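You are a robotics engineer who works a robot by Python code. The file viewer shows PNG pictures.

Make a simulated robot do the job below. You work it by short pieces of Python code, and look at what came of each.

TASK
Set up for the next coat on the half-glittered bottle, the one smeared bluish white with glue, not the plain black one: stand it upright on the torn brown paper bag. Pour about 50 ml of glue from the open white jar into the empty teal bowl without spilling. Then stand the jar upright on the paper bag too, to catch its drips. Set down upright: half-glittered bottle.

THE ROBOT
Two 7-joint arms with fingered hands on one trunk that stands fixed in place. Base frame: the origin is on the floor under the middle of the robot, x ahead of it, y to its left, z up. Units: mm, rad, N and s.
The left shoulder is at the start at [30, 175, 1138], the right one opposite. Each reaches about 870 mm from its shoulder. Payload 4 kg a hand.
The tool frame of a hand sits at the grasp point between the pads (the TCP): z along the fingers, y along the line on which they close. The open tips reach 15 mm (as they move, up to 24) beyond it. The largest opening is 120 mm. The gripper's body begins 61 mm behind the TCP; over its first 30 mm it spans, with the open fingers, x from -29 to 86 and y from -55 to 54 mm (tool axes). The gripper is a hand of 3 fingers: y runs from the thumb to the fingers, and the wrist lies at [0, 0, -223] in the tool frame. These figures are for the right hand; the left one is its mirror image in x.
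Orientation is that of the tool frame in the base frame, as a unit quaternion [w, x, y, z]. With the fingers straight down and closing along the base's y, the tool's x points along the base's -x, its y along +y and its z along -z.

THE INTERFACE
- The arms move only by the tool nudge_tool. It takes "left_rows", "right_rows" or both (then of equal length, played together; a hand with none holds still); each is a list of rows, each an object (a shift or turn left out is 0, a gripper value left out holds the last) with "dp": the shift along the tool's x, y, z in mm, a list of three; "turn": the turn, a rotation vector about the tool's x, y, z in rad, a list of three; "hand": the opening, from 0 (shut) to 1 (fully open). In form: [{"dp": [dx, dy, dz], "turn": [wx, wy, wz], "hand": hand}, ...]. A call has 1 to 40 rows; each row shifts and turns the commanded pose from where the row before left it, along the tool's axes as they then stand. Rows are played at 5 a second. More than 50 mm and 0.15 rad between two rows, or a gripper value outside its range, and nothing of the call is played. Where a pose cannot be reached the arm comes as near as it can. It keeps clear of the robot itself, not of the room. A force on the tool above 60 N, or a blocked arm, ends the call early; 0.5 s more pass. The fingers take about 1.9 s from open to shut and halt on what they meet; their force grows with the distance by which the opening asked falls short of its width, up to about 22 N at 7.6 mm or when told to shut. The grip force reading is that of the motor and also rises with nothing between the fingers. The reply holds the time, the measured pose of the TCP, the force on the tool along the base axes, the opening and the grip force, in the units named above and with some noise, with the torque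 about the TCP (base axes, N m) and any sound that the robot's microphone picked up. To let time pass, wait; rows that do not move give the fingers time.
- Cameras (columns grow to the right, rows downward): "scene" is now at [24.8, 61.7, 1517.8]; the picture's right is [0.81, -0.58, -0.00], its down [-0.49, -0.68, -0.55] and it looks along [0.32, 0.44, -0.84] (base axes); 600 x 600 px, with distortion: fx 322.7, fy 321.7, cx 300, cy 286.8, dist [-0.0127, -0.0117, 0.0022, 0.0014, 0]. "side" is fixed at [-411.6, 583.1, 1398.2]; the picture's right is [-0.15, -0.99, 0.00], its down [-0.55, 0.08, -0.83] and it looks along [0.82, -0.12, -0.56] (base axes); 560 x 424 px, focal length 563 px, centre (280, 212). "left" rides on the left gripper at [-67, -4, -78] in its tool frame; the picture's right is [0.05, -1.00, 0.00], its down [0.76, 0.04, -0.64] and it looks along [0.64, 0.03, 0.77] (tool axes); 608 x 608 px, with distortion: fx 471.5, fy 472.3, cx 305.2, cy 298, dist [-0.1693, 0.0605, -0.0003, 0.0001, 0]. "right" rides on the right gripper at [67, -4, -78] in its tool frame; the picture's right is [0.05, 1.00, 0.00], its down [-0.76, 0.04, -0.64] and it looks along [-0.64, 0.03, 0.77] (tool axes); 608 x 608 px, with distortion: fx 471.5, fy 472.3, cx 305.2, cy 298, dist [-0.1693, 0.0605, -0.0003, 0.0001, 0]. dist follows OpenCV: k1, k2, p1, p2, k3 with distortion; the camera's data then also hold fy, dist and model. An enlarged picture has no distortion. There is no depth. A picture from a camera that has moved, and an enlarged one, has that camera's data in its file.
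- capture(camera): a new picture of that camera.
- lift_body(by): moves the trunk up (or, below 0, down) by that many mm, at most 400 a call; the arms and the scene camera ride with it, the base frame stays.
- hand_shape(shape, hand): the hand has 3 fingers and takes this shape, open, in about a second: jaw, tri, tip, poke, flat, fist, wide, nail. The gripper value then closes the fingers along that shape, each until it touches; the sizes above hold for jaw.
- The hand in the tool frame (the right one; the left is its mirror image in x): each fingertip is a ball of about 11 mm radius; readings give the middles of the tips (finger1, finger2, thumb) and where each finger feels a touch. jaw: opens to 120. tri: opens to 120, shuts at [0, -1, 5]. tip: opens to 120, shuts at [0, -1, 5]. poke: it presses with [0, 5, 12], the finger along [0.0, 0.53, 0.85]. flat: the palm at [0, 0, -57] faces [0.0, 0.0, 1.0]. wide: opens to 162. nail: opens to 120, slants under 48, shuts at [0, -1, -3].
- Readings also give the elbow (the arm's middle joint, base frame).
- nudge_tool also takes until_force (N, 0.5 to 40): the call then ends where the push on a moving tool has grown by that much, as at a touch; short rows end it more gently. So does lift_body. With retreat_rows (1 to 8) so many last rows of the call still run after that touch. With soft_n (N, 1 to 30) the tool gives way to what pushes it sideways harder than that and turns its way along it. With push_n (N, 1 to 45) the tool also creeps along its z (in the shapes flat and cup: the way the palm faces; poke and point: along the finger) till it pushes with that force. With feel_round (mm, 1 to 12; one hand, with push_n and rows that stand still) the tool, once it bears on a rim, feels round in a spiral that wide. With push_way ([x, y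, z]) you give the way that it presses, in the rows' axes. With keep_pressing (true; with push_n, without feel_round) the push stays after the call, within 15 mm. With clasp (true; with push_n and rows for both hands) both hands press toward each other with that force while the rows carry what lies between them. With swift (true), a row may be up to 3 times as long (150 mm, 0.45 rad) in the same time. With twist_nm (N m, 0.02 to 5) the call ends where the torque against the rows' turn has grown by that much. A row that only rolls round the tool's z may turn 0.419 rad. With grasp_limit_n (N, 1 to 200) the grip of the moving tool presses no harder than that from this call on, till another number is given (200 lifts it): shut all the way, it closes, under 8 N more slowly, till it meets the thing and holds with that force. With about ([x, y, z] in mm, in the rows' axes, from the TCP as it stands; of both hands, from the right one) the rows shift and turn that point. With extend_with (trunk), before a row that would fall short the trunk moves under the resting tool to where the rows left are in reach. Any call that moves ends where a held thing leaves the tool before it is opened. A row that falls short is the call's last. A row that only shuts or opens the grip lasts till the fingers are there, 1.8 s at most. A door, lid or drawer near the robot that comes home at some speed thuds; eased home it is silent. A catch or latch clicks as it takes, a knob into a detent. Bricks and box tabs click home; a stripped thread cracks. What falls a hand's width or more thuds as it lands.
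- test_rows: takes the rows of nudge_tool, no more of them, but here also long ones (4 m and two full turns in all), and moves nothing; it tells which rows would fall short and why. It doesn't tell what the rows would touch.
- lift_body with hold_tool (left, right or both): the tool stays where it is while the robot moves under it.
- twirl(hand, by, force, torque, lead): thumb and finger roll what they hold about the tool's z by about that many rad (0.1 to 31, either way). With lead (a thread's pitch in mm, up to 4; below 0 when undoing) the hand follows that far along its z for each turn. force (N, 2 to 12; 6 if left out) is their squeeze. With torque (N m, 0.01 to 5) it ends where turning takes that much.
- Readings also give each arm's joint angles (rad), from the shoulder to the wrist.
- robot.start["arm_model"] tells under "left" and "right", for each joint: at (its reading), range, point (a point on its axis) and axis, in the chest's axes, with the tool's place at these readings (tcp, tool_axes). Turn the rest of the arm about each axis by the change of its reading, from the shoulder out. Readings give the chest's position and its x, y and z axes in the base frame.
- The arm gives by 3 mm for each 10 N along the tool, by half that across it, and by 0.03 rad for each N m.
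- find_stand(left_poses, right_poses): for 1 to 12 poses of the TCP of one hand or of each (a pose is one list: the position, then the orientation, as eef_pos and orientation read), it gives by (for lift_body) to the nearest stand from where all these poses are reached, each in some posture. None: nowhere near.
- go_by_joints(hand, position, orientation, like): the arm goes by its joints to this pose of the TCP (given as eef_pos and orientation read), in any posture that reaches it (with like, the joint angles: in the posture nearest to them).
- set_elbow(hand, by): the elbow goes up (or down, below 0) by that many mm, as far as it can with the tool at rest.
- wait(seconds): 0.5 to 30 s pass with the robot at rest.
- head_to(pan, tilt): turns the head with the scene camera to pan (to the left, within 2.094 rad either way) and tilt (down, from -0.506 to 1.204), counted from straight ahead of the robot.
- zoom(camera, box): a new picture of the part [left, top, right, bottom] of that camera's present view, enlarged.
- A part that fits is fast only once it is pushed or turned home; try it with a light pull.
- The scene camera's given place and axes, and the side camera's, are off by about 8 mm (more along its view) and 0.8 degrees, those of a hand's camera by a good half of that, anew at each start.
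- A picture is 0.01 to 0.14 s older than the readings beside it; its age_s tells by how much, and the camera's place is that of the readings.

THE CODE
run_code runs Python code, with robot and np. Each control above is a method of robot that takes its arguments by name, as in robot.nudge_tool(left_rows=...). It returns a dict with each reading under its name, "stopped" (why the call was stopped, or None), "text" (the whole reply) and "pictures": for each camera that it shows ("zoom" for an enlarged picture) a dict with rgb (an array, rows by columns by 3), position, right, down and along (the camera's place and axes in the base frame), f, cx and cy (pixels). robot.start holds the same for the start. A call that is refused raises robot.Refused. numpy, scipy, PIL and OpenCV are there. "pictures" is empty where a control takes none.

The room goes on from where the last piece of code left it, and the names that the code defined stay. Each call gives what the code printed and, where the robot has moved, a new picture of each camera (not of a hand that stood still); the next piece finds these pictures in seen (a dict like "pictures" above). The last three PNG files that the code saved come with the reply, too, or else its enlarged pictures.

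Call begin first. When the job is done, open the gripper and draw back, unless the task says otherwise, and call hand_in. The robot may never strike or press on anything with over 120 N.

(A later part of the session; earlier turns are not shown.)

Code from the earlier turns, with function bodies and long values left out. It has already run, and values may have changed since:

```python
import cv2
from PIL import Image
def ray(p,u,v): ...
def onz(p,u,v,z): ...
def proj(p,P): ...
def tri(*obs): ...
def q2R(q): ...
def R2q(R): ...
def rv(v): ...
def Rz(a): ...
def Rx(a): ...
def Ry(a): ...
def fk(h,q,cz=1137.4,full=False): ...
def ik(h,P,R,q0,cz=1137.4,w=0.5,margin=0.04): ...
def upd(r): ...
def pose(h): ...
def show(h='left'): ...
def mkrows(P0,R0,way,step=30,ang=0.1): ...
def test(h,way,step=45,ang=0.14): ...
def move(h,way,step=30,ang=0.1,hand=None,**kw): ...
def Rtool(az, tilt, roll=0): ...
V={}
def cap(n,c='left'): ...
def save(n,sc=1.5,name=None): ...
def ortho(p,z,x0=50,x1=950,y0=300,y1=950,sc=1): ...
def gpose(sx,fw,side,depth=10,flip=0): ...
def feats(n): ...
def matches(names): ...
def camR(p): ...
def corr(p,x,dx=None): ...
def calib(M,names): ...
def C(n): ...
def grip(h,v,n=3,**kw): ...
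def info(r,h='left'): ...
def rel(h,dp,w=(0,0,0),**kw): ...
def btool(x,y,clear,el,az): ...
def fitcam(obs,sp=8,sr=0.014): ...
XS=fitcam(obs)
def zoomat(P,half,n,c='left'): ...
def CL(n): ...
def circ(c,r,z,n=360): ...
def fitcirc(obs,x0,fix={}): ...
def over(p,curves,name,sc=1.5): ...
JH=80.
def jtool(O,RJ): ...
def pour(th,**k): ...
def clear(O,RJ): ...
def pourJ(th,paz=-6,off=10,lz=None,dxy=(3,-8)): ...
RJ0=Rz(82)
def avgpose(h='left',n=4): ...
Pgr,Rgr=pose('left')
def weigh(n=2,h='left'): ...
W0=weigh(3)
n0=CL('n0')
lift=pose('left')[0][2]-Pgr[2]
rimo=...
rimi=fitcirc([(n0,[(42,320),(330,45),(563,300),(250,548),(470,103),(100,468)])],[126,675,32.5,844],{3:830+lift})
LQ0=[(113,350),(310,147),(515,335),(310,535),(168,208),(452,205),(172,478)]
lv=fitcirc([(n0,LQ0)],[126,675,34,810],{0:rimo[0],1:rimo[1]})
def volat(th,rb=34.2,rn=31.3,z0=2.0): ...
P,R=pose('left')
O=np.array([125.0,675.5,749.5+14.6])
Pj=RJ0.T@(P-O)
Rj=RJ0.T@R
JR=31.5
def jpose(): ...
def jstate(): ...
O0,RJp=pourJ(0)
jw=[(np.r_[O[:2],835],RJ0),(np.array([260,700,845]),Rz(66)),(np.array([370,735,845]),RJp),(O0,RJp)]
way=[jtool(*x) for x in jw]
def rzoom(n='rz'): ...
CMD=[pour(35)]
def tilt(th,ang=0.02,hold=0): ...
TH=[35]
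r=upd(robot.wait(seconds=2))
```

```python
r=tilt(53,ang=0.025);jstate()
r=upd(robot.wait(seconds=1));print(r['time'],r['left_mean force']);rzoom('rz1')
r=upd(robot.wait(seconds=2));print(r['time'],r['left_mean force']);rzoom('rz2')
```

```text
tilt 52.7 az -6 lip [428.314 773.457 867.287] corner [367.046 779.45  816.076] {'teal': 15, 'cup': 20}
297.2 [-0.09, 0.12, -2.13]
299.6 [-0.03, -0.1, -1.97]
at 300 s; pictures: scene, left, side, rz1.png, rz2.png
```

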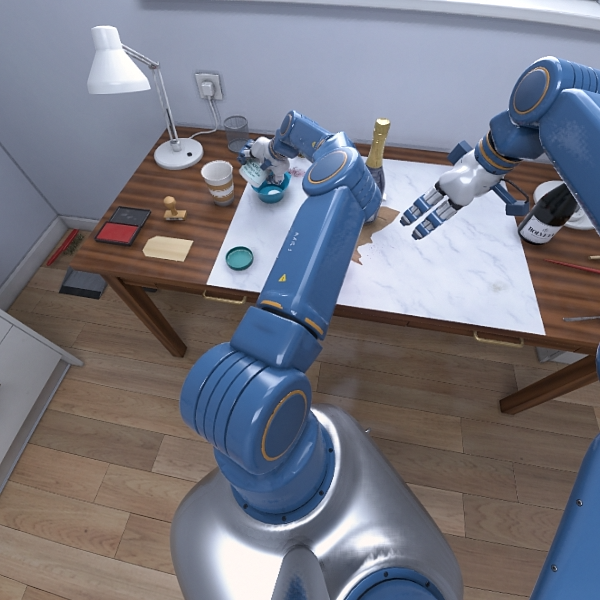

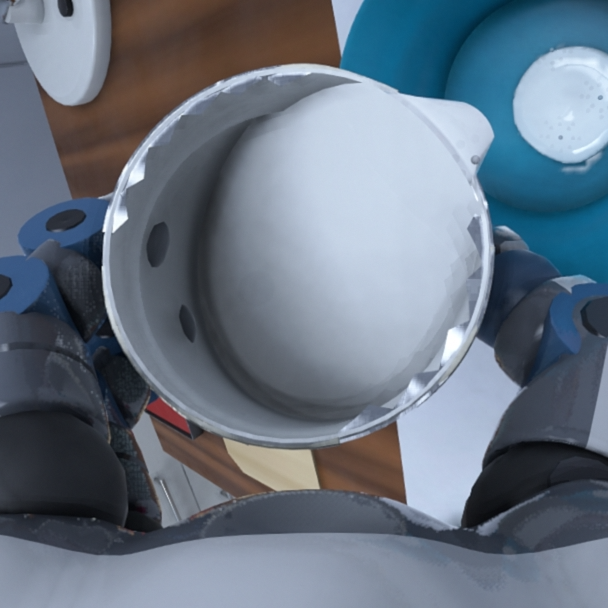

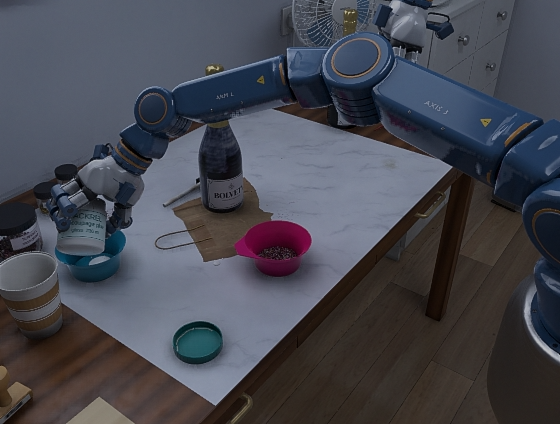

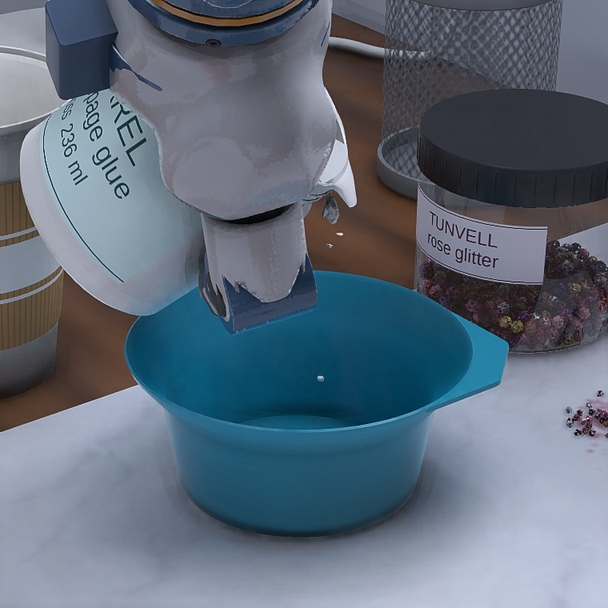

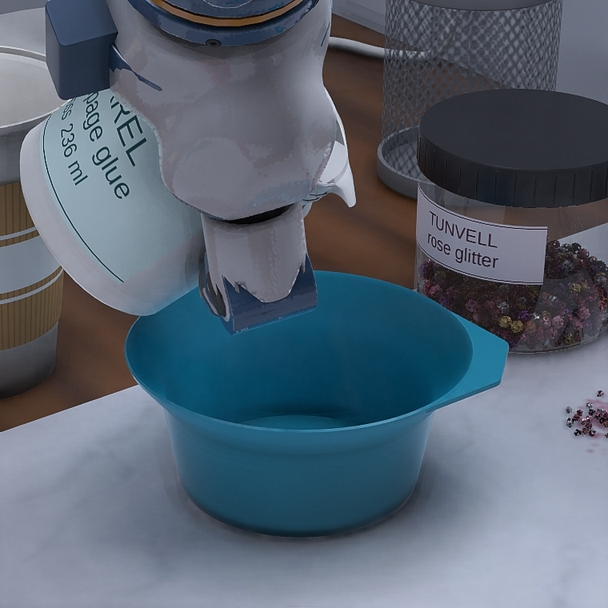

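```python
r=tilt(57,ang=0.02);jstate()
for i in range(5):
    r=upd(robot.wait(seconds=4));w=-r['left_mean force'][2];print(r['time'],w,'ml',round((W0-w)/0.0103))
    if w<1.55: break
rzoom('rz1')
```

```text
tilt 56.8 az -6 lip [429.012 774.532 864.622] corner [364.289 780.815 817.892] {'teal': 17, 'cup': 21}
307.6 1.92 ml 20
311.7 1.79 ml 33
315.8 1.95 ml 17
319.9 1.79 ml 33
324.2 1.89 ml 23
at 324 s; pictures: scene, left, side, rz1.png
```

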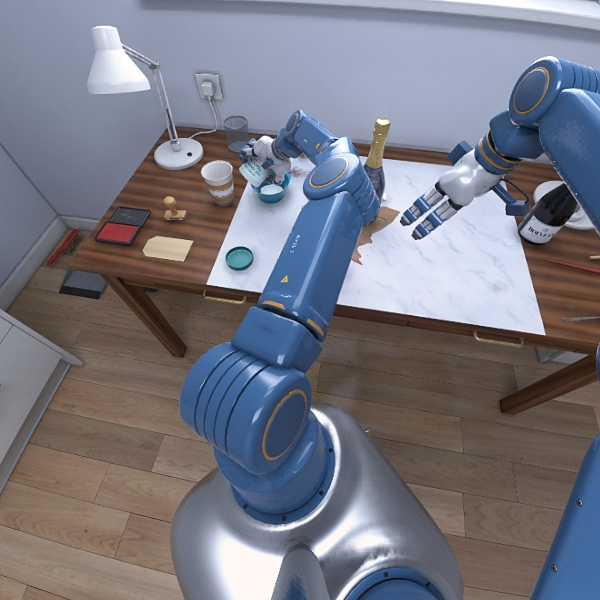

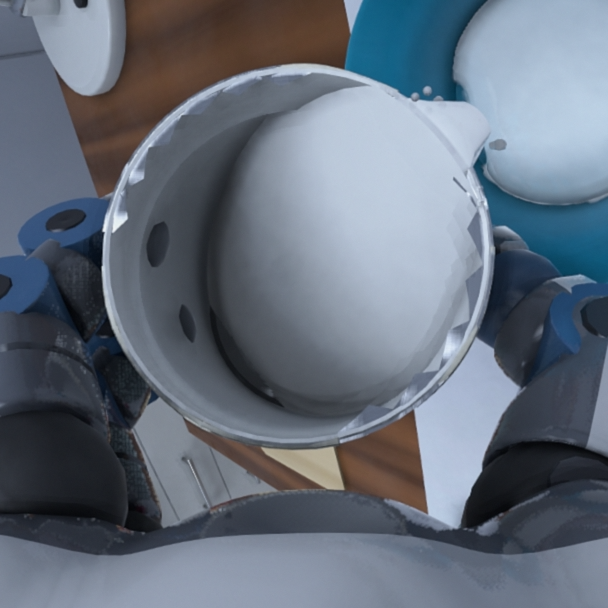

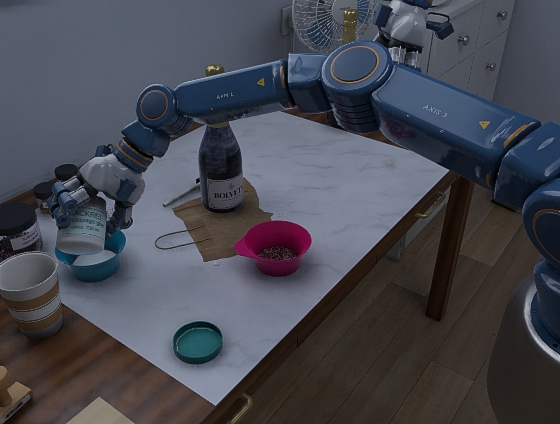

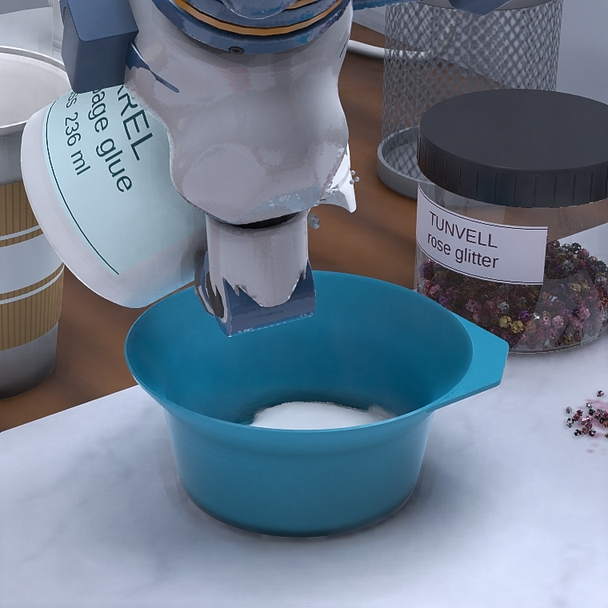

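```python
def wml(t):
    r=upd(robot.wait(seconds=t));w=-r['left_mean force'][2];m=(W0-w)/0.0103;print(r['time'],w,'ml',round(m,1));return m
m=wml(16)
if m<38:
    r=tilt(59.5,ang=0.02);jstate()
    wml(6);wml(12)
rzoom('rz1')
```

```text
342.7 1.87 ml 25.2
tilt 59.3 az -5 lip [429.155 774.116 864.831] corner [362.426 780.376 821.01 ] {'teal': 20, 'cup': 23}
349.6 1.77 ml 35.0
361.7 1.62 ml 49.5
at 362 s; pictures: scene, side, rz1.png
```

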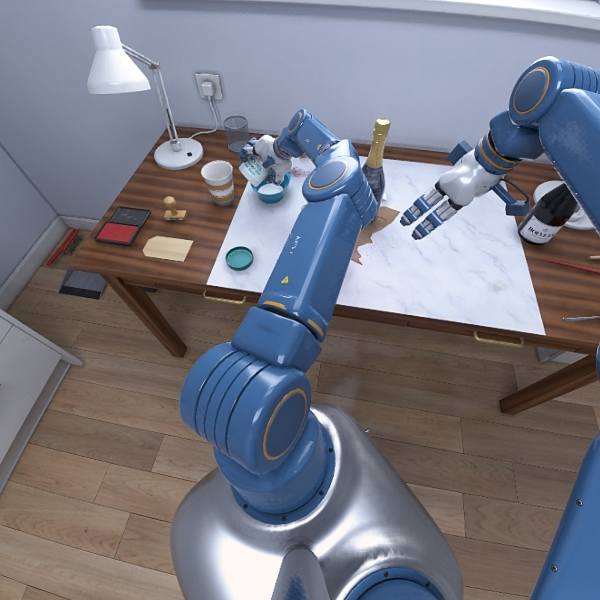

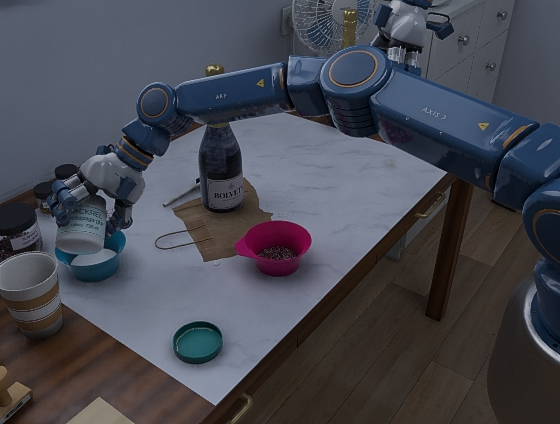

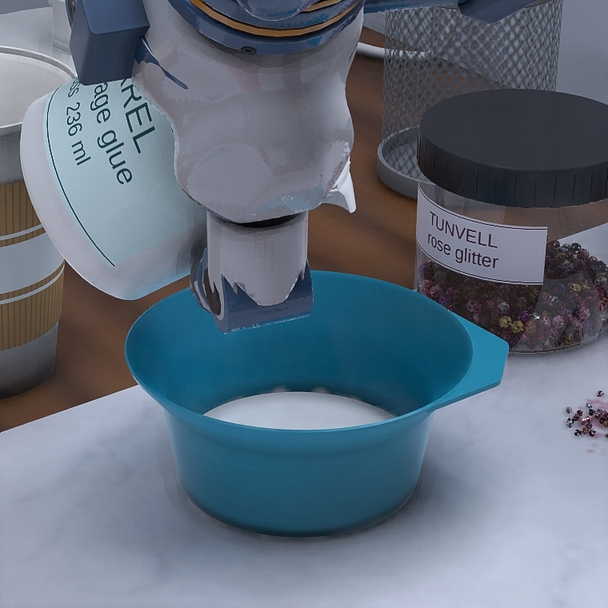

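```python
r=tilt(40,ang=0.03);r=upd(robot.wait(seconds=4));cap('p40')
r=tilt(0,ang=0.04);jstate()
W1=weigh(4);print('W1',W1,'g',(W0-W1)/0.00981)
avgpose()
r=robot.zoom(camera='left',box=[90,50,510,470]);V['n1']=r['pictures']['zoom'];save('n1',1)
rzoom('rz1')
V['sb1']=robot.zoom(camera='side',box=[45,215,140,287])['pictures']['zoom'];save('sb1',1.5)
```

```text
tilt 0.3 az 81 lip [400.846 807.276 918.099] corner [401.309 810.271 838.079] {'teal': 37, 'cup': 25}
[[0.03, -0.04, -1.62], [-0.02, 0.05, -1.69], [0.04, -0.01, -1.63], [-0.03, -0.02, -1.65]]
W1 1.6475 g 49.184505606524
at 497 s; pictures: scene, left, side, n1.png, rz1.png, sb1.png
```

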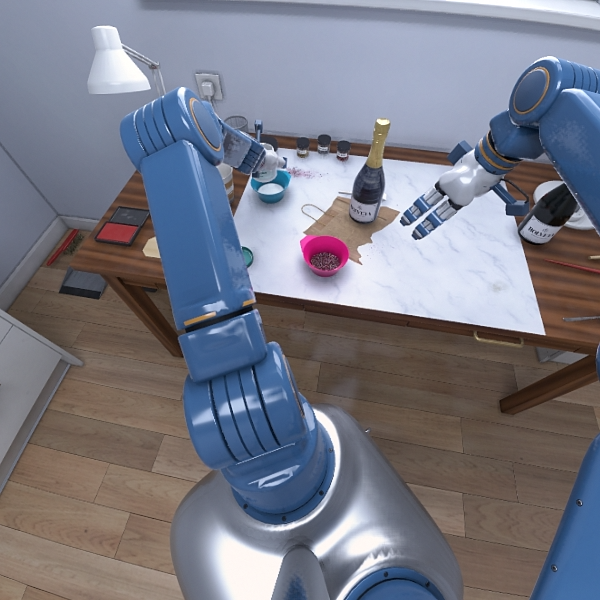

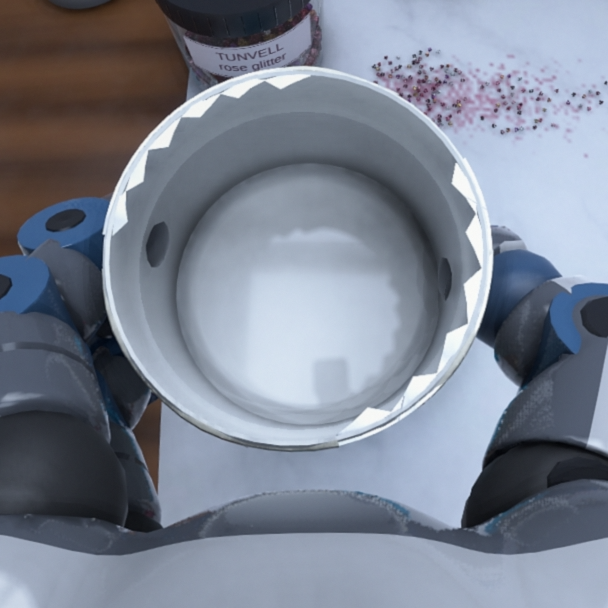

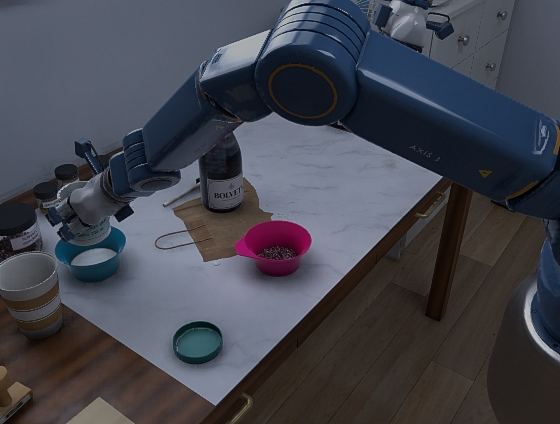

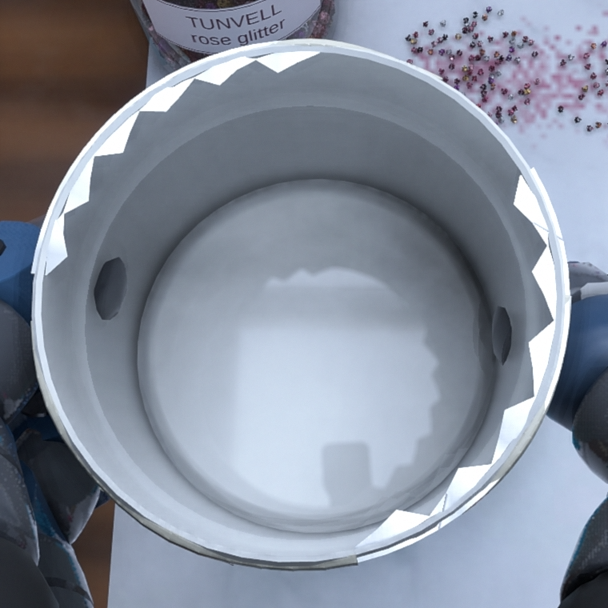

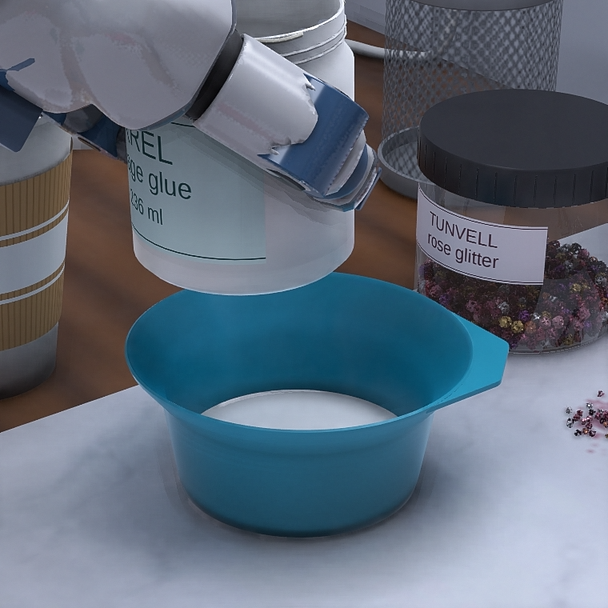

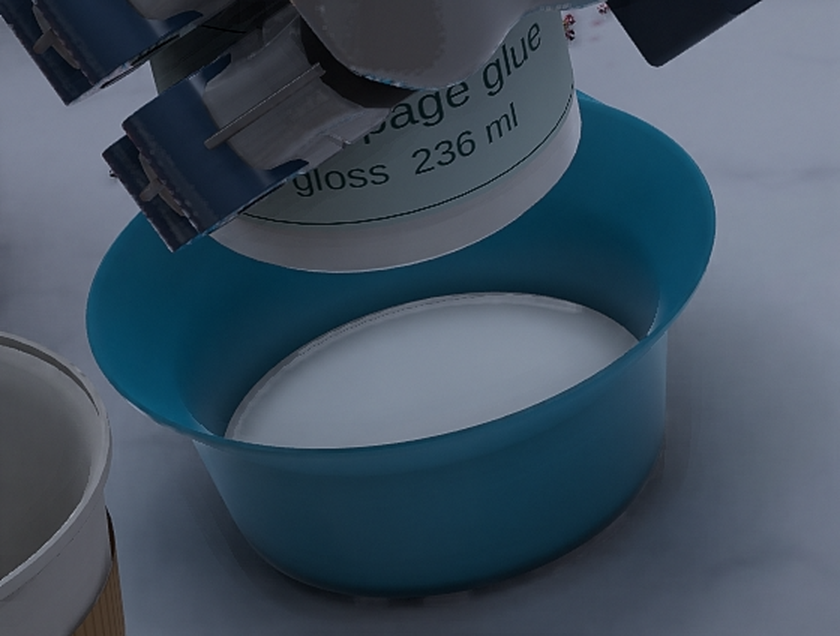

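```python
n1=CL('n1')
LQ1=[(137,358),(315,179),(492,350),(312,531),(188,231),(440,229),(190,479)]
R1=[(32,325),(305,39),(570,305),(300,567),(111,120),(494,119),(494,494),(113,497)]
R0_=[(31,320),(305,31),(573,300),(300,558),(110,114),(495,112),(495,487),(112,490)]
ra=fitcirc([(n0,R0_)],[126,675,32,844],{2:32});rb=fitcirc([(n1,R1)],[395,776,32,920],{2:32})
for rad in (32.5,33.5):
    l0=fitcirc([(n0,LQ0)],[126,675,34,810],{2:rad});l1=fitcirc([(n1,LQ1)],[395,776,34,870],{2:rad})
    dh=(rb[3]-l1[3])-(ra[3]-l0[3]);print('r',rad,'drop',dh,'ml',dh*np.pi*rad**2/1000)
rz=V['rz1'];fl=lambda L:[(607-u,607-v) for u,v in L]
br=fitcirc([(rz,fl([(125,350),(472,352),(300,430),(200,414),(400,416),(400,283),(160,297)]))],[414,782,58,801],{3:801})
b0=fitcirc([(rz,fl([(295,415),(250,420),(340,418)]))],[414,782,39.5,752],{0:br[0],1:br[1],2:39.5})
b1=fitcirc([(rz,fl([(298,389),(203,412),(395,414),(245,395),(350,395)]))],[414,782,40.5,762],{0:br[0],1:br[1],2:40.7})
print('bowl ml',(b1[3]-b0[3])*np.pi*40.1**2/1000)
```

```text
[124.841 676.13   32.    843.599] rms 0.29
[395.297 776.191  32.    919.458] rms 0.25
[124.853 676.15   32.5   814.089] rms 0.33
[395.706 776.516  32.5   878.215] rms 0.13
r 32.5 drop 11.732815273353594 ml 38.933085871307796
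[124.805 676.837  33.5   810.98 ] rms 0.34
[396.041 777.094  33.5   874.728] rms 0.13
r 33.5 drop 12.110619484426707 ml 42.697834111725975
[412.703 781.806  58.334 801.   ] rms 0.27
[412.703 781.806  39.5   750.959] rms 0.57
[412.703 781.806  40.7   761.021] rms 0.39
bowl ml 50.82787018667933
at 497 s; pictures: none, as the robot has not moved
```

```python
from scipy.ndimage import map_coordinates,gaussian_filter
def edgepts(p,c,r0,angs,span=14):
    g=gaussian_filter(p['rgb'].astype(float).mean(2),1.0);out=[]
    for a_ in np.radians(angs):
        rs=np.arange(r0-span,r0+span,0.25);u=c[0]+rs*np.cos(a_);v=c[1]-rs*np.sin(a_)
        pr=map_coordinates(g,[v,u],order=1);k=np.argmin(np.gradient(pr));out.append((u[k],v[k]))
    return out
A=np.r_[np.arange(-10,150,8),175,185,195]
E0=edgepts(n0,(314,346),200,A,8);E1=edgepts(n1,(314.5,356),177,np.r_[np.arange(20,200,8),-15,-25],8)
for rad in (32.5,33.5,34):
    l0=fitcirc([(n0,E0)],[126,675,34,810],{2:rad});l1=fitcirc([(n1,E1)],[395,776,34,870],{2:rad})
    dh=(rb[3]-l1[3])-(ra[3]-l0[3]);print('r',rad,'drop',dh,'ml',dh*np.pi*rad**2/1000)
ims=[]
for p,E in((n0,E0),(n1,E1)):
    im=np.clip((p['rgb'].astype(float)-60)*1.8,0,255).astype(np.uint8)
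    for u,v in E: cv2.circle(im,(int(round(u)),int(round(v))),1,(255,0,0),-1)
    ims.append(im)
Image.fromarray(np.hstack(ims)).save('o1.png')
```

```text
[124.481 676.099  32.5   813.51 ] rms 0.36
[395.768 777.201  32.5   876.684] rms 0.43
r 32.5 drop 12.684561047052057 ml 42.09127076314793
[124.421 676.785  33.5   810.384] rms 0.37
[396.105 777.8    33.5   873.15 ] rms 0.44
r 33.5 drop 13.09164973734812 ml 46.15660573374643
[124.391 677.128  34.    808.82 ] rms 0.38
[396.274 778.1    34.    871.384] rms 0.45
r 34 drop 13.295194072683898 ml 48.283905134974205
at 497 s; pictures: o1.png
```

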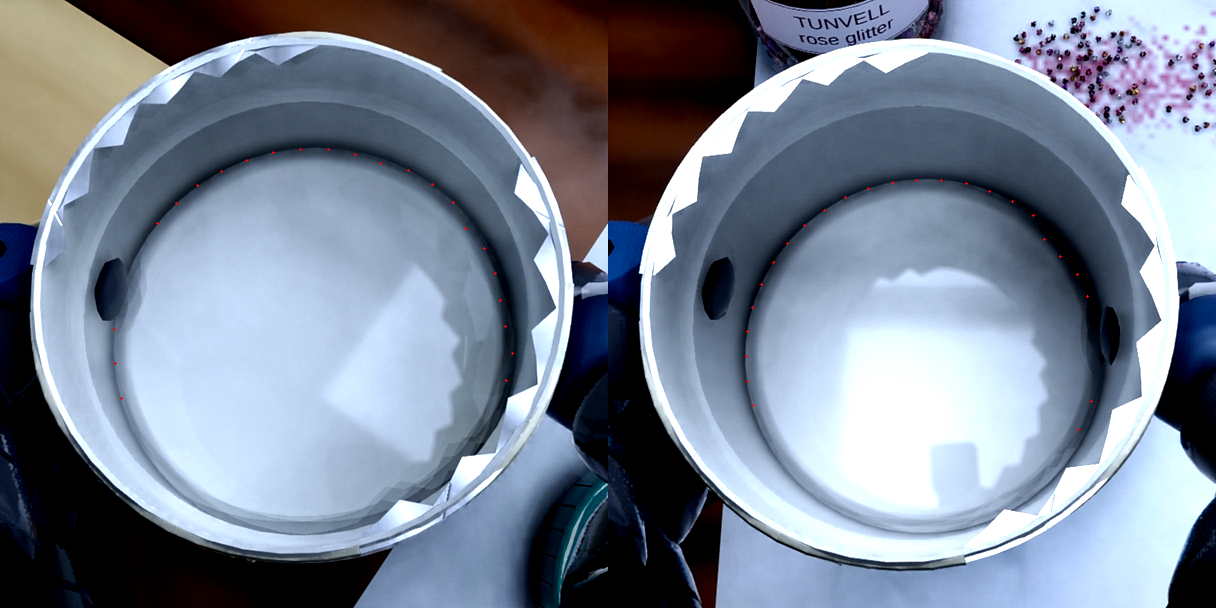

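```python
print('direct drop',(n1['position'][2]-873.15)-(n0['position'][2]-810.38))
r=tilt(45,ang=0.04);r=tilt(60.0,ang=0.025);avgpose();jstate()
cap('p60');rzoom('rz2')
wml(14)
r=tilt(40,ang=0.03);r=upd(robot.wait(seconds=4))
r=tilt(0,ang=0.04);jstate()
W2=weigh(5);print('W2',W2,'g',(2.135-W2)/0.00981)
r=robot.zoom(camera='left',box=[90,50,510,470]);V['n2']=r['pictures']['zoom']
rzoom('rz3');save('p60',1)
n2=CL('n2');E2=edgepts(n2,(314.5,357),175.5,np.r_[np.arange(20,200,8),-15,-25],8)
l2=fitcirc([(n2,E2)],[395,776,34,870],{2:33.5});dh=(n2['position'][2]-l2[3])-(n0['position'][2]-810.38);print(dh,dh*np.pi*33.5**2/1000)
```

```text
direct drop 13.63434046833936
tilt 59.6 az -6 lip [428.333 773.555 864.063] corner [361.49  780.608 820.538] {'teal': 20, 'cup': 22}
520.5 1.65 ml 46.6
tilt 0.4 az -176 lip [364.851 774.337 919.513] corner [361.849 774.127 839.493] {'teal': 38, 'cup': 26}
[[0.0, 0.01, -1.67], [0.01, -0.02, -1.64], [0.04, 0.02, -1.72], [-0.04, 0.04, -1.73], [-0.02, -0.03, -1.66]]
W2 1.684 g 45.973496432212016
[394.944 777.78   33.5   870.798] rms 0.49
14.257697564116484 50.267685000807646
at 681 s; pictures: scene, side, rz2.png, rz3.png, p60.png
```

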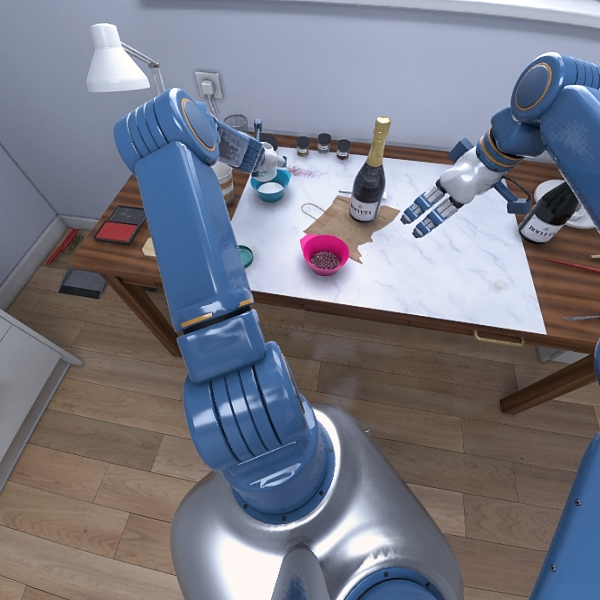

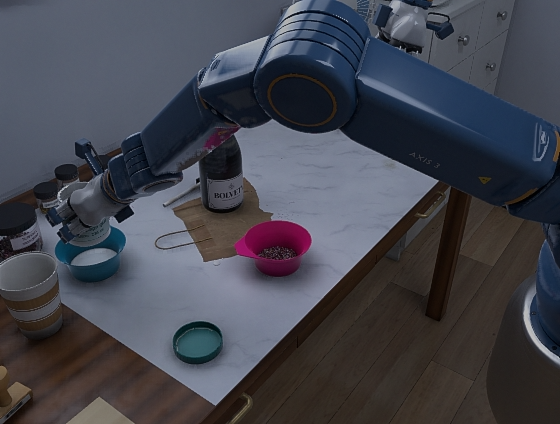

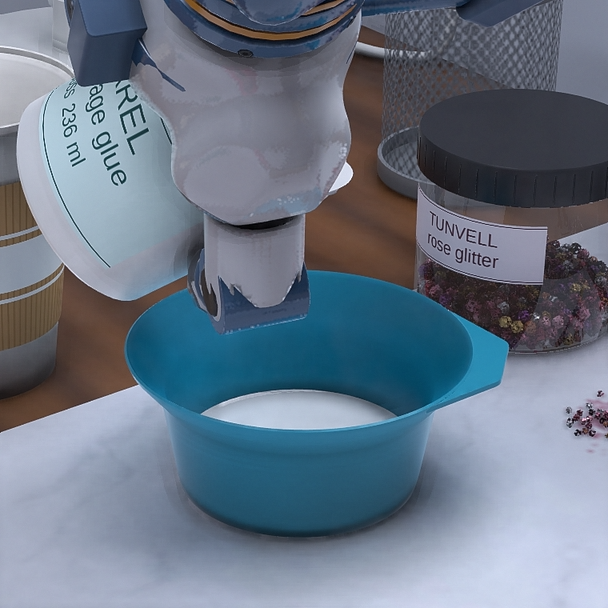

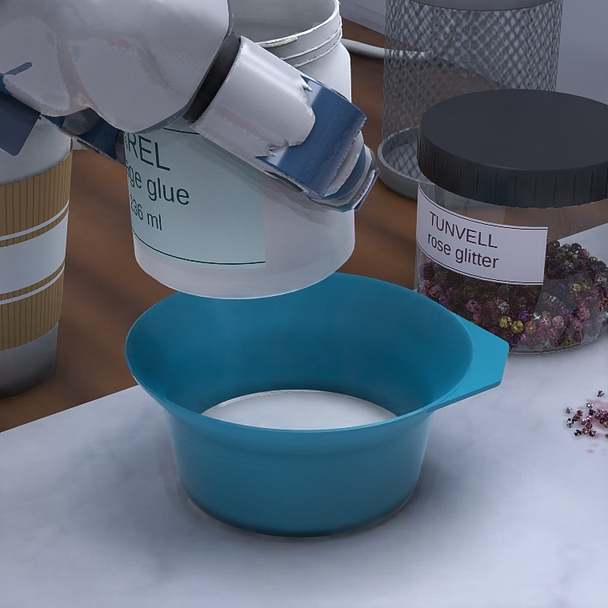

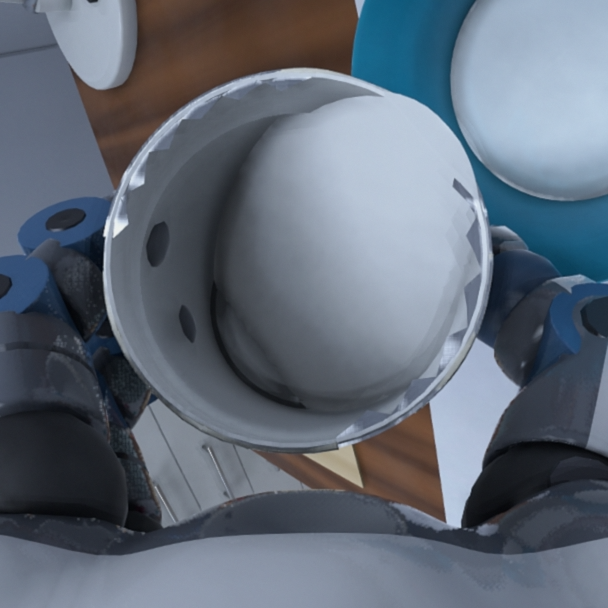

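```python
r=tilt(45,ang=0.04);r=tilt(61.4,ang=0.025);avgpose();jstate()
cap('p61');rzoom('rz2')
wml(6);cap('p61b')
Image.fromarray(np.hstack([V['p61']['rgb'],V['p61b']['rgb']])).save('o1.png')
wml(4)
r=tilt(40,ang=0.03);r=upd(robot.wait(seconds=4))
r=tilt(0,ang=0.04);jstate()
W3=weigh(3);print('W3',W3,'g',(2.135-W3)/0.00981)
r=robot.zoom(camera='left',box=[90,50,510,470]);V['n3']=r['pictures']['zoom']
rzoom('rz4');save('n3',1)
n3=CL('n3');E3=edgepts(n3,(314.5,358),175,np.r_[np.arange(20,200,8),-15,-25],8)
l3=fitcirc([(n3,E3)],[395,776,34,870],{2:33.5});dh=(n3['position'][2]-l3[3])-(n0['position'][2]-810.38);print(dh,dh*np.pi*33.5**2/1000)
for k in ('rz','rz1','rz3','rz4'):
    im=V[k]['rgb'][::-1,::-1].astype(float);col=im[265:430,285:310,0].mean(1);gr=np.gradient(col)
    print(k,'rim',265+np.argmin(gr[:20]),'level',265+100+np.argmax(gr[100:]))
```

```text
tilt 60.8 az -6 lip [427.667 772.682 865.41 ] corner [359.959 780.038 823.294] {'teal': 22, 'cup': 23}
697.6 1.71 ml 40.8
702.1 1.69 ml 42.7
tilt 0.5 az 139 lip [370.125 796.755 918.796] corner [368.032 798.549 838.767] {'teal': 38, 'cup': 25}
[[0.0, -0.01, -1.65], [-0.04, -0.01, -1.7], [0.07, -0.02, -1.64]]
W3 1.663333333333333 g 48.08019028202515
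[393.349 777.829  33.5   869.578] rms 0.46
15.382437976825145 54.23312868619002
rz rim 284 level 429
rz1 rim 284 level 389
rz3 rim 280 level 389
rz4 rim 265 level 389
at 804 s; pictures: scene, side, o1.png, rz4.png, n3.png
```

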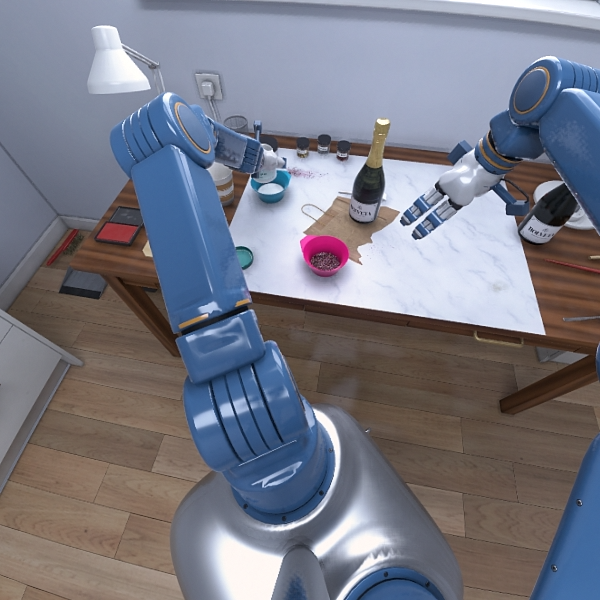

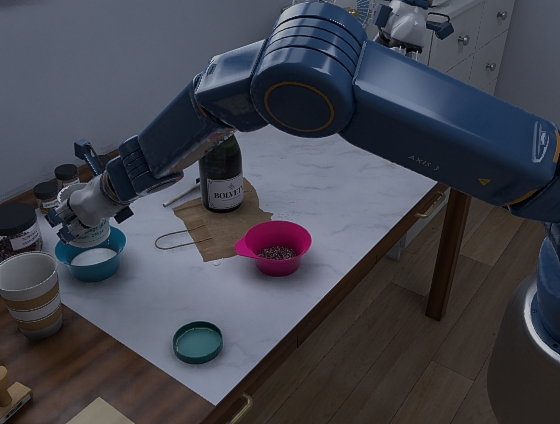

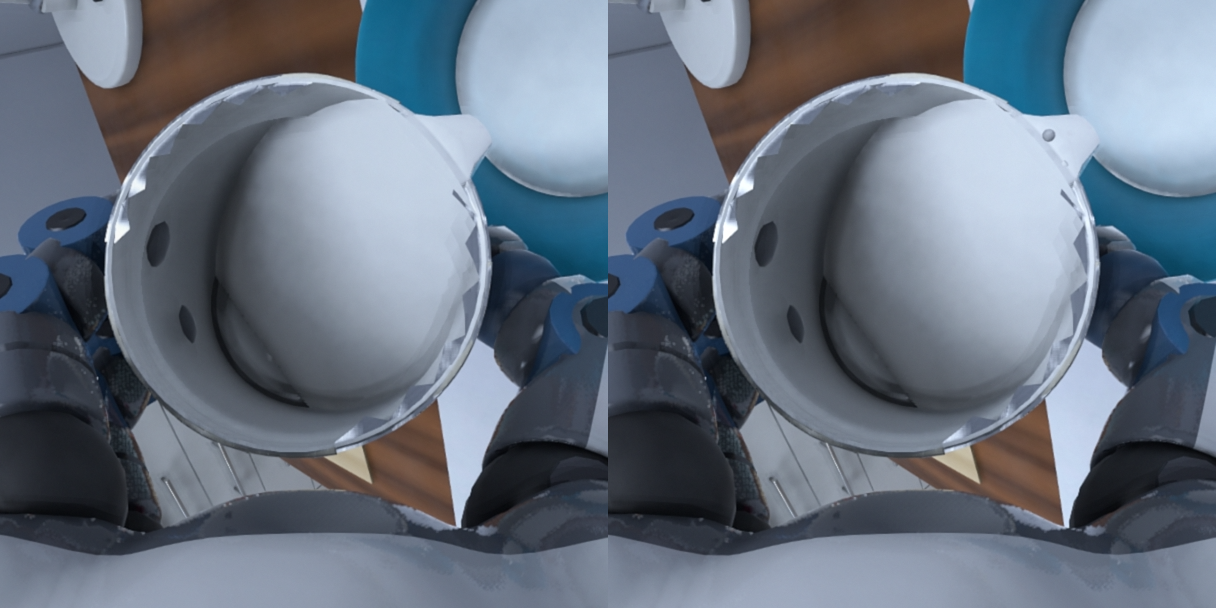

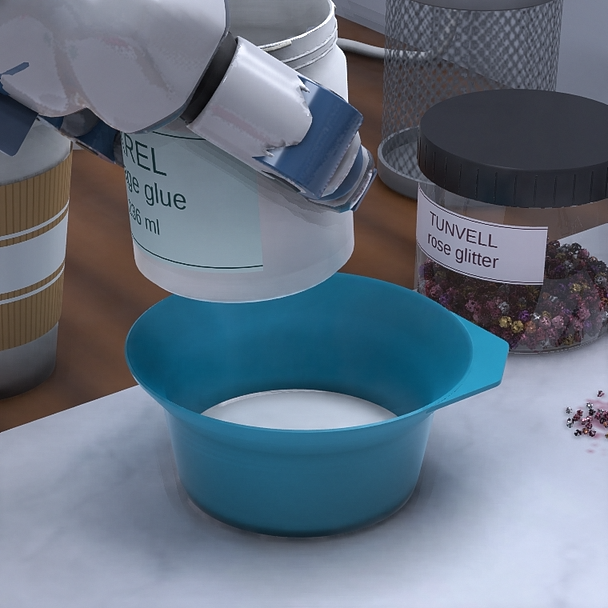

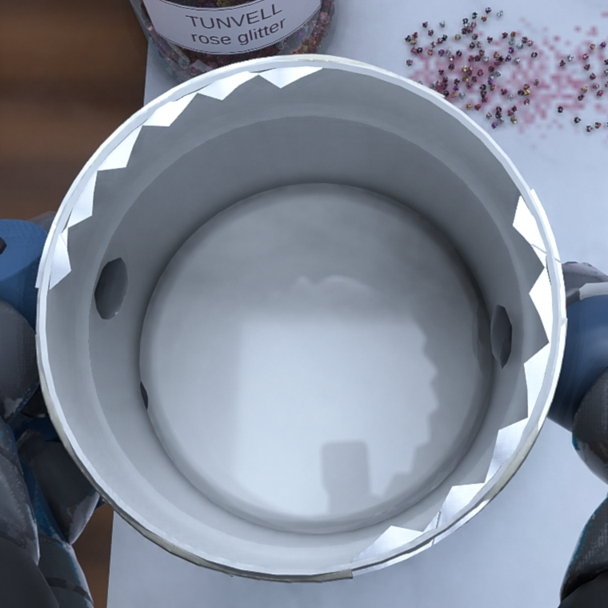

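```python
# update the jar-in-hand transform: top leaned toward the palm by ~4 deg about the contacts, slid 1.5 mm
Rjt=Rj.T;Ojt=-Rj.T@Pj     # jar in tool frame
c0=np.array([0,0,4.])
for sg in (1,-1):
    Rn=Ry(sg*4.2)@Rjt;print(sg,Rn[:,2],Rjt[:,2])
sg=1 if (Ry(4.2)@Rjt)[2,2]<Rjt[2,2] else -1
Rjt=Ry(sg*4.2)@Rjt;Ojt=c0+Ry(sg*4.2)@(Ojt-c0)-1.5*Rjt[:,2]
Rj=Rjt.T;Pj=-Rj@Ojt;print(Pj,Rj[:,2])
avgpose();O,RJ=jpose();jstate()
jw=[(O,RJ),(np.array([410,740,840]),Rz(45)),(np.array([450,640,830]),Rz(32)),(np.array([485,550,810]),Rz(18)),(np.array([498,523,775]),Rz(12))]
for (o1,r1),(o2,r2) in zip(jw,jw[1:]):
    for t in (0.33,0.66,1): print(clear(o1+(o2-o1)*t,r2),end=' ')
way=[jtool(*x) for x in jw[1:]];print(test('left',way))
r=move('left',way,step=9,ang=0.035);avgpose();show();jstate()
V['rq']=robot.zoom(camera='right',box=[160,90,360,290])['pictures']['zoom'];Image.fromarray(V['rq']['rgb'][::-1,::-1]).save('rq.png')
V['sq']=robot.zoom(camera='side',box=[160,150,300,256])['pictures']['zoom'];save('sq',1)
```

```text
1 [-0.81   0.005 -0.587] [-0.765  0.005 -0.644]
-1 [-0.715  0.005 -0.699] [-0.765  0.005 -0.644]
[-2.379 -1.071 46.117] [ 0.715  0.002 -0.699]
tilt 4.3 az -139 lip [368.875 753.502 914.996] corner [370.765 755.134 834.958] {'teal': 34, 'cup': 25}
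{'teal': 37, 'cup': 35} {'teal': 38} {'teal': 39} {'teal': 36} {'teal': 36} {} {} {} {'pink': 42, 'bottle': 33} {'pink': 38, 'bottle': 29} {'pink': 37, 'bottle': 26} {'pink': 36, 'bottle': 23} every row is in reach
left fingertips at the last pose, as now bent (base frame): [[503.0, 568.0, 827.0], [482.0, 564.0, 805.0], [510.0, 482.0, 817.0]]
left t 815.0 P [497.875 523.775 819.85 ] x [-0.686 -0.139 -0.715] y [-0.21   0.978  0.011] z [ 0.697  0.157 -0.699] F [-0.1, -0.5, -1.7] T [0.0, 0.02, 0.0] open 64.0 g 15.9 q [1.351, 0.817, 0.752, 1.808, 0.494, -0.239, 0.066] elb [110.8, 477.3, 1180.6] cz 1069.0 stop None
tilt 0.3 az -68 lip [511.713 495.884 853.552] corner [512.836 493.067 773.533] {'pink': 39, 'bottle': 21}
at 815 s; pictures: scene, left, side, rq.png, sq.png
```

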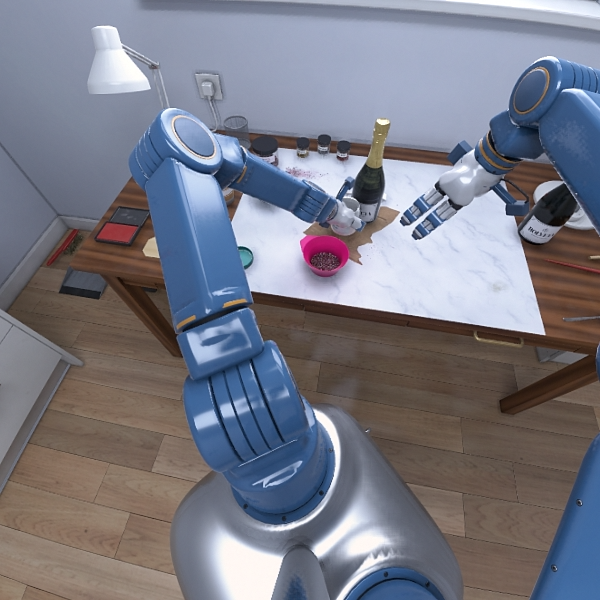

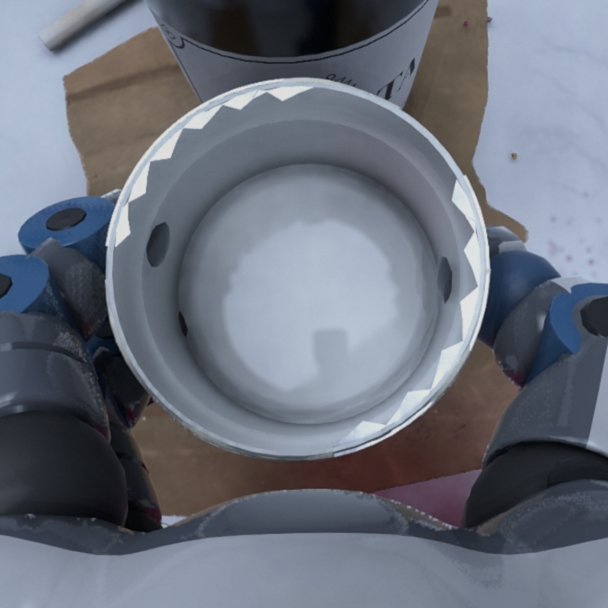

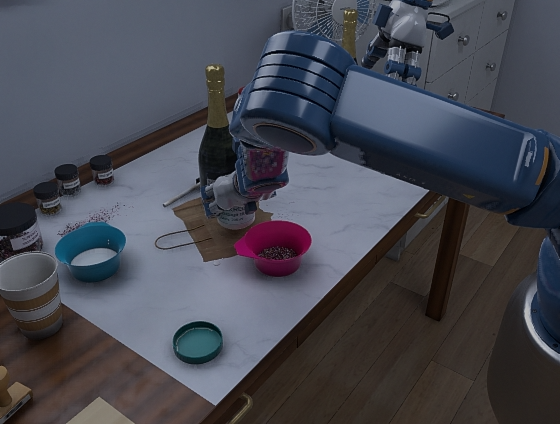

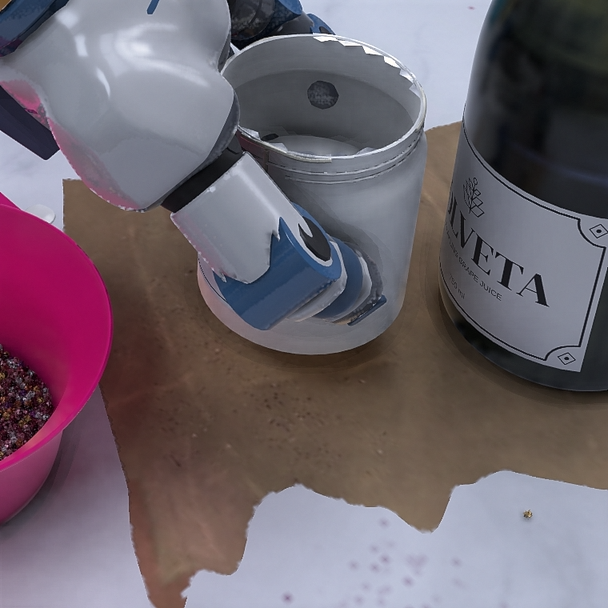

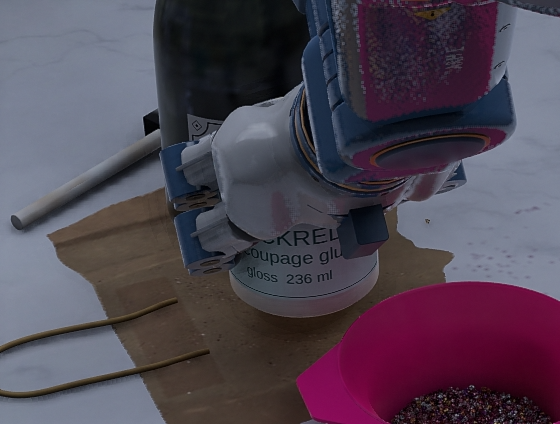

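```python
rq=V['rq'];O,RJ=jpose()
def lean(p,top,bot):
    n=np.cross(ray(p,*top)[1],ray(p,*bot)[1]);n/=np.linalg.norm(n);return np.degrees(np.arcsin(n[2]))
print('jar right edge',lean(rq,*fl([(426,160),(406,295)])),'bottle left edge',lean(rq,*fl([(462,125),(440,280)])))
sq=corr(V['sq'],XS);print('side',lean(sq,(379,245),(379,275)))
r=move('left',[jtool([498,523,759],Rz(12))],step=3,until_force=3);show()
r=rel('left',[0,0,-14],step=0.8,until_force=2.2);show()
r=upd(robot.wait(seconds=2));info(r);avgpose();jstate()
V['rq2']=robot.zoom(camera='right',box=[160,90,360,290])['pictures']['zoom'];Image.fromarray(V['rq2']['rgb'][::-1,::-1]).save('rq2.png')
```

```text
jar right edge -0.40508125729581856 bottle left edge -1.3469850993267085
side 0.9345973414610791
left t 816.6 P [496.7 521.1 804.8] x [-0.68  -0.142 -0.719] y [-0.21   0.978  0.006] z [ 0.702  0.155 -0.695] F [0.2, -0.2, -1.9] T [0.0, 0.04, -0.02] open 64.0 g 16.6 q [1.377, 0.869, 0.778, 1.808, 0.45, -0.264, 0.066] elb [104.8, 485.8, 1163.1] cz 1069.0 stop None
STOPPED stopped in row 13 (left hand): the force on the tool changed by as much as was asked; the commanded pose now lies on the row's line, as far along as the tool got
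left t 819.8 P [495.  521.3 797.2] x [-0.68  -0.143 -0.719] y [-0.213  0.977  0.007] z [ 0.702  0.158 -0.695] F [0.9, 0.0, -1.2] T [0.04, 0.02, -0.02] open 63.6 g 16.0 q [1.384, 0.89, 0.78, 1.801, 0.433, -0.272, 0.065] elb [104.7, 489.2, 1157.3] cz 1069.0 stop stopped in row 13 (left hand): the force on the tool changed by as much as was asked; the commanded pose now lies on the row's line, as far along as the tool got
{'mean force': [-0.01, -0.06, -0.76], 'wrist_torque': [0.05, 0.04, 0.01], 'touch': [[-15.5, 35.7, 2.7], [14.7, 35.5, 6.0], [1.2, -35.1, 1.7]], 'fingertips': [[-15.6, 42.6, 4.7], [16.3, 42.9, 5.0], [0.4, -42.6, 3.0]], 'opening': 63.6, 'gripper_force': 16.2} []
tilt 0.3 az -152 lip [469.249 507.939 831.01 ] corner [466.583 506.511 750.991] {'pink': 17, 'ptab': 31, 'bottle': 24}
at 824 s; pictures: scene, left, side, rq2.png
```

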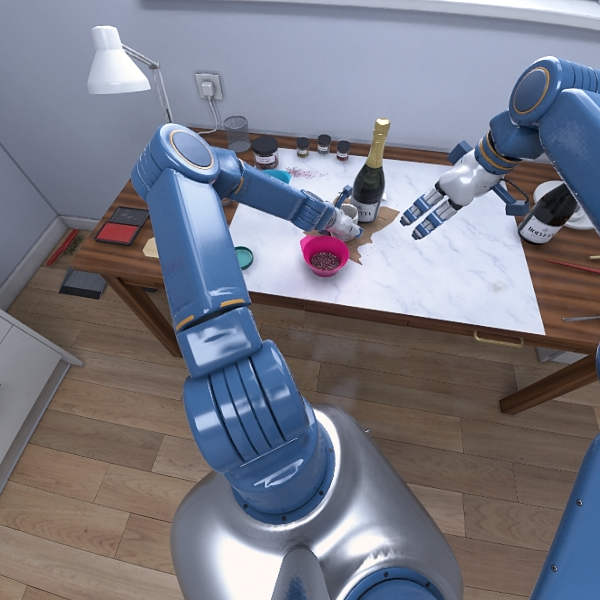

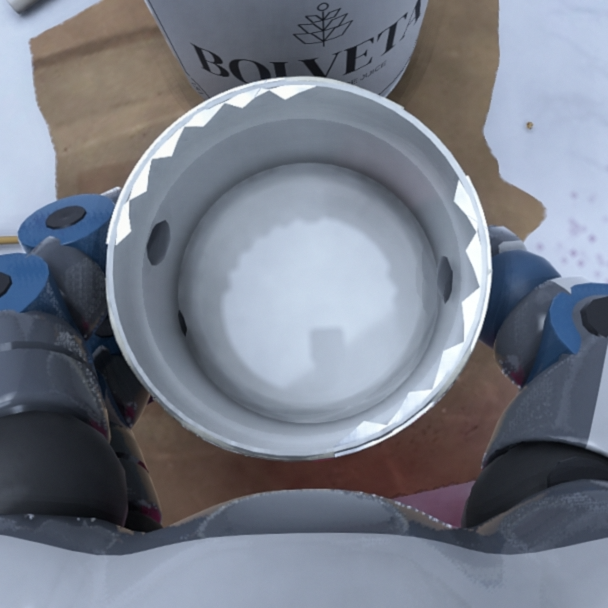

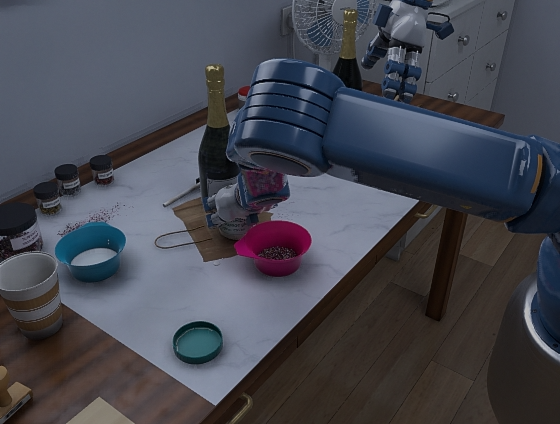

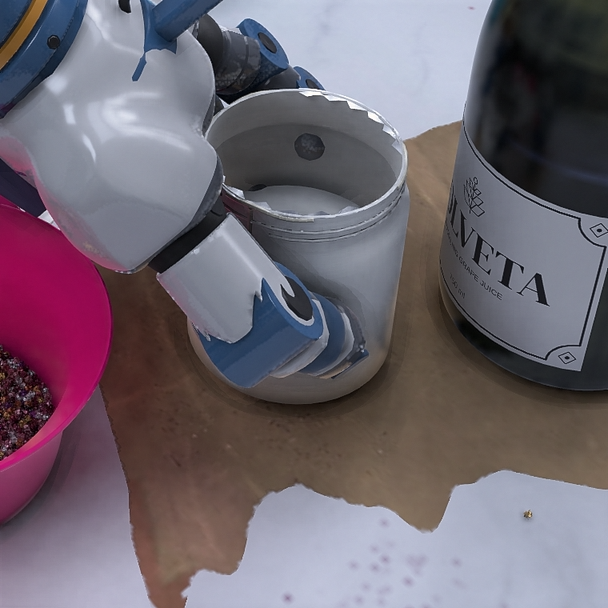

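```python
r=rel('left',[0,0,-0.4],step=0.4)
r=upd(robot.nudge_tool(left_rows=[{'hand':v} for v in (0.5,0.55,0.6,0.68,0.8)]+[{}]*4));info(r)
if r.get('left_touch') is None:
    P,R=pose('left')
    r=move('left',[(P-R[:,2]*50+[0,0,8],R),(P-R[:,2]*95+[0,0,50],R)],step=6,until_force=3);show()
```

```text
{'mean force': [0.04, 0.0, 0.3], 'wrist_torque': [0.0, -0.03, 0.0], 'touch': None, 'fingertips': [[-14.3, 58.9, 4.9], [15.0, 57.1, 5.2], [0.0, -60.5, 3.5]], 'opening': 95.5, 'gripper_force': 0.0} []
left t 833.1 P [429.8 506.9 911.7] x [-0.685 -0.146 -0.714] y [-0.209  0.978  0.001] z [ 0.698  0.15  -0.7  ] F [-0.8, 0.0, 0.1] T [-0.02, -0.02, 0.02] open 95.6 g 0.0 q [1.655, 0.494, 0.976, 2.084, 0.485, -0.136, 0.192] elb [45.0, 437.2, 1274.3] cz 1069.0 stop None
at 833 s; pictures: scene, left, side
```

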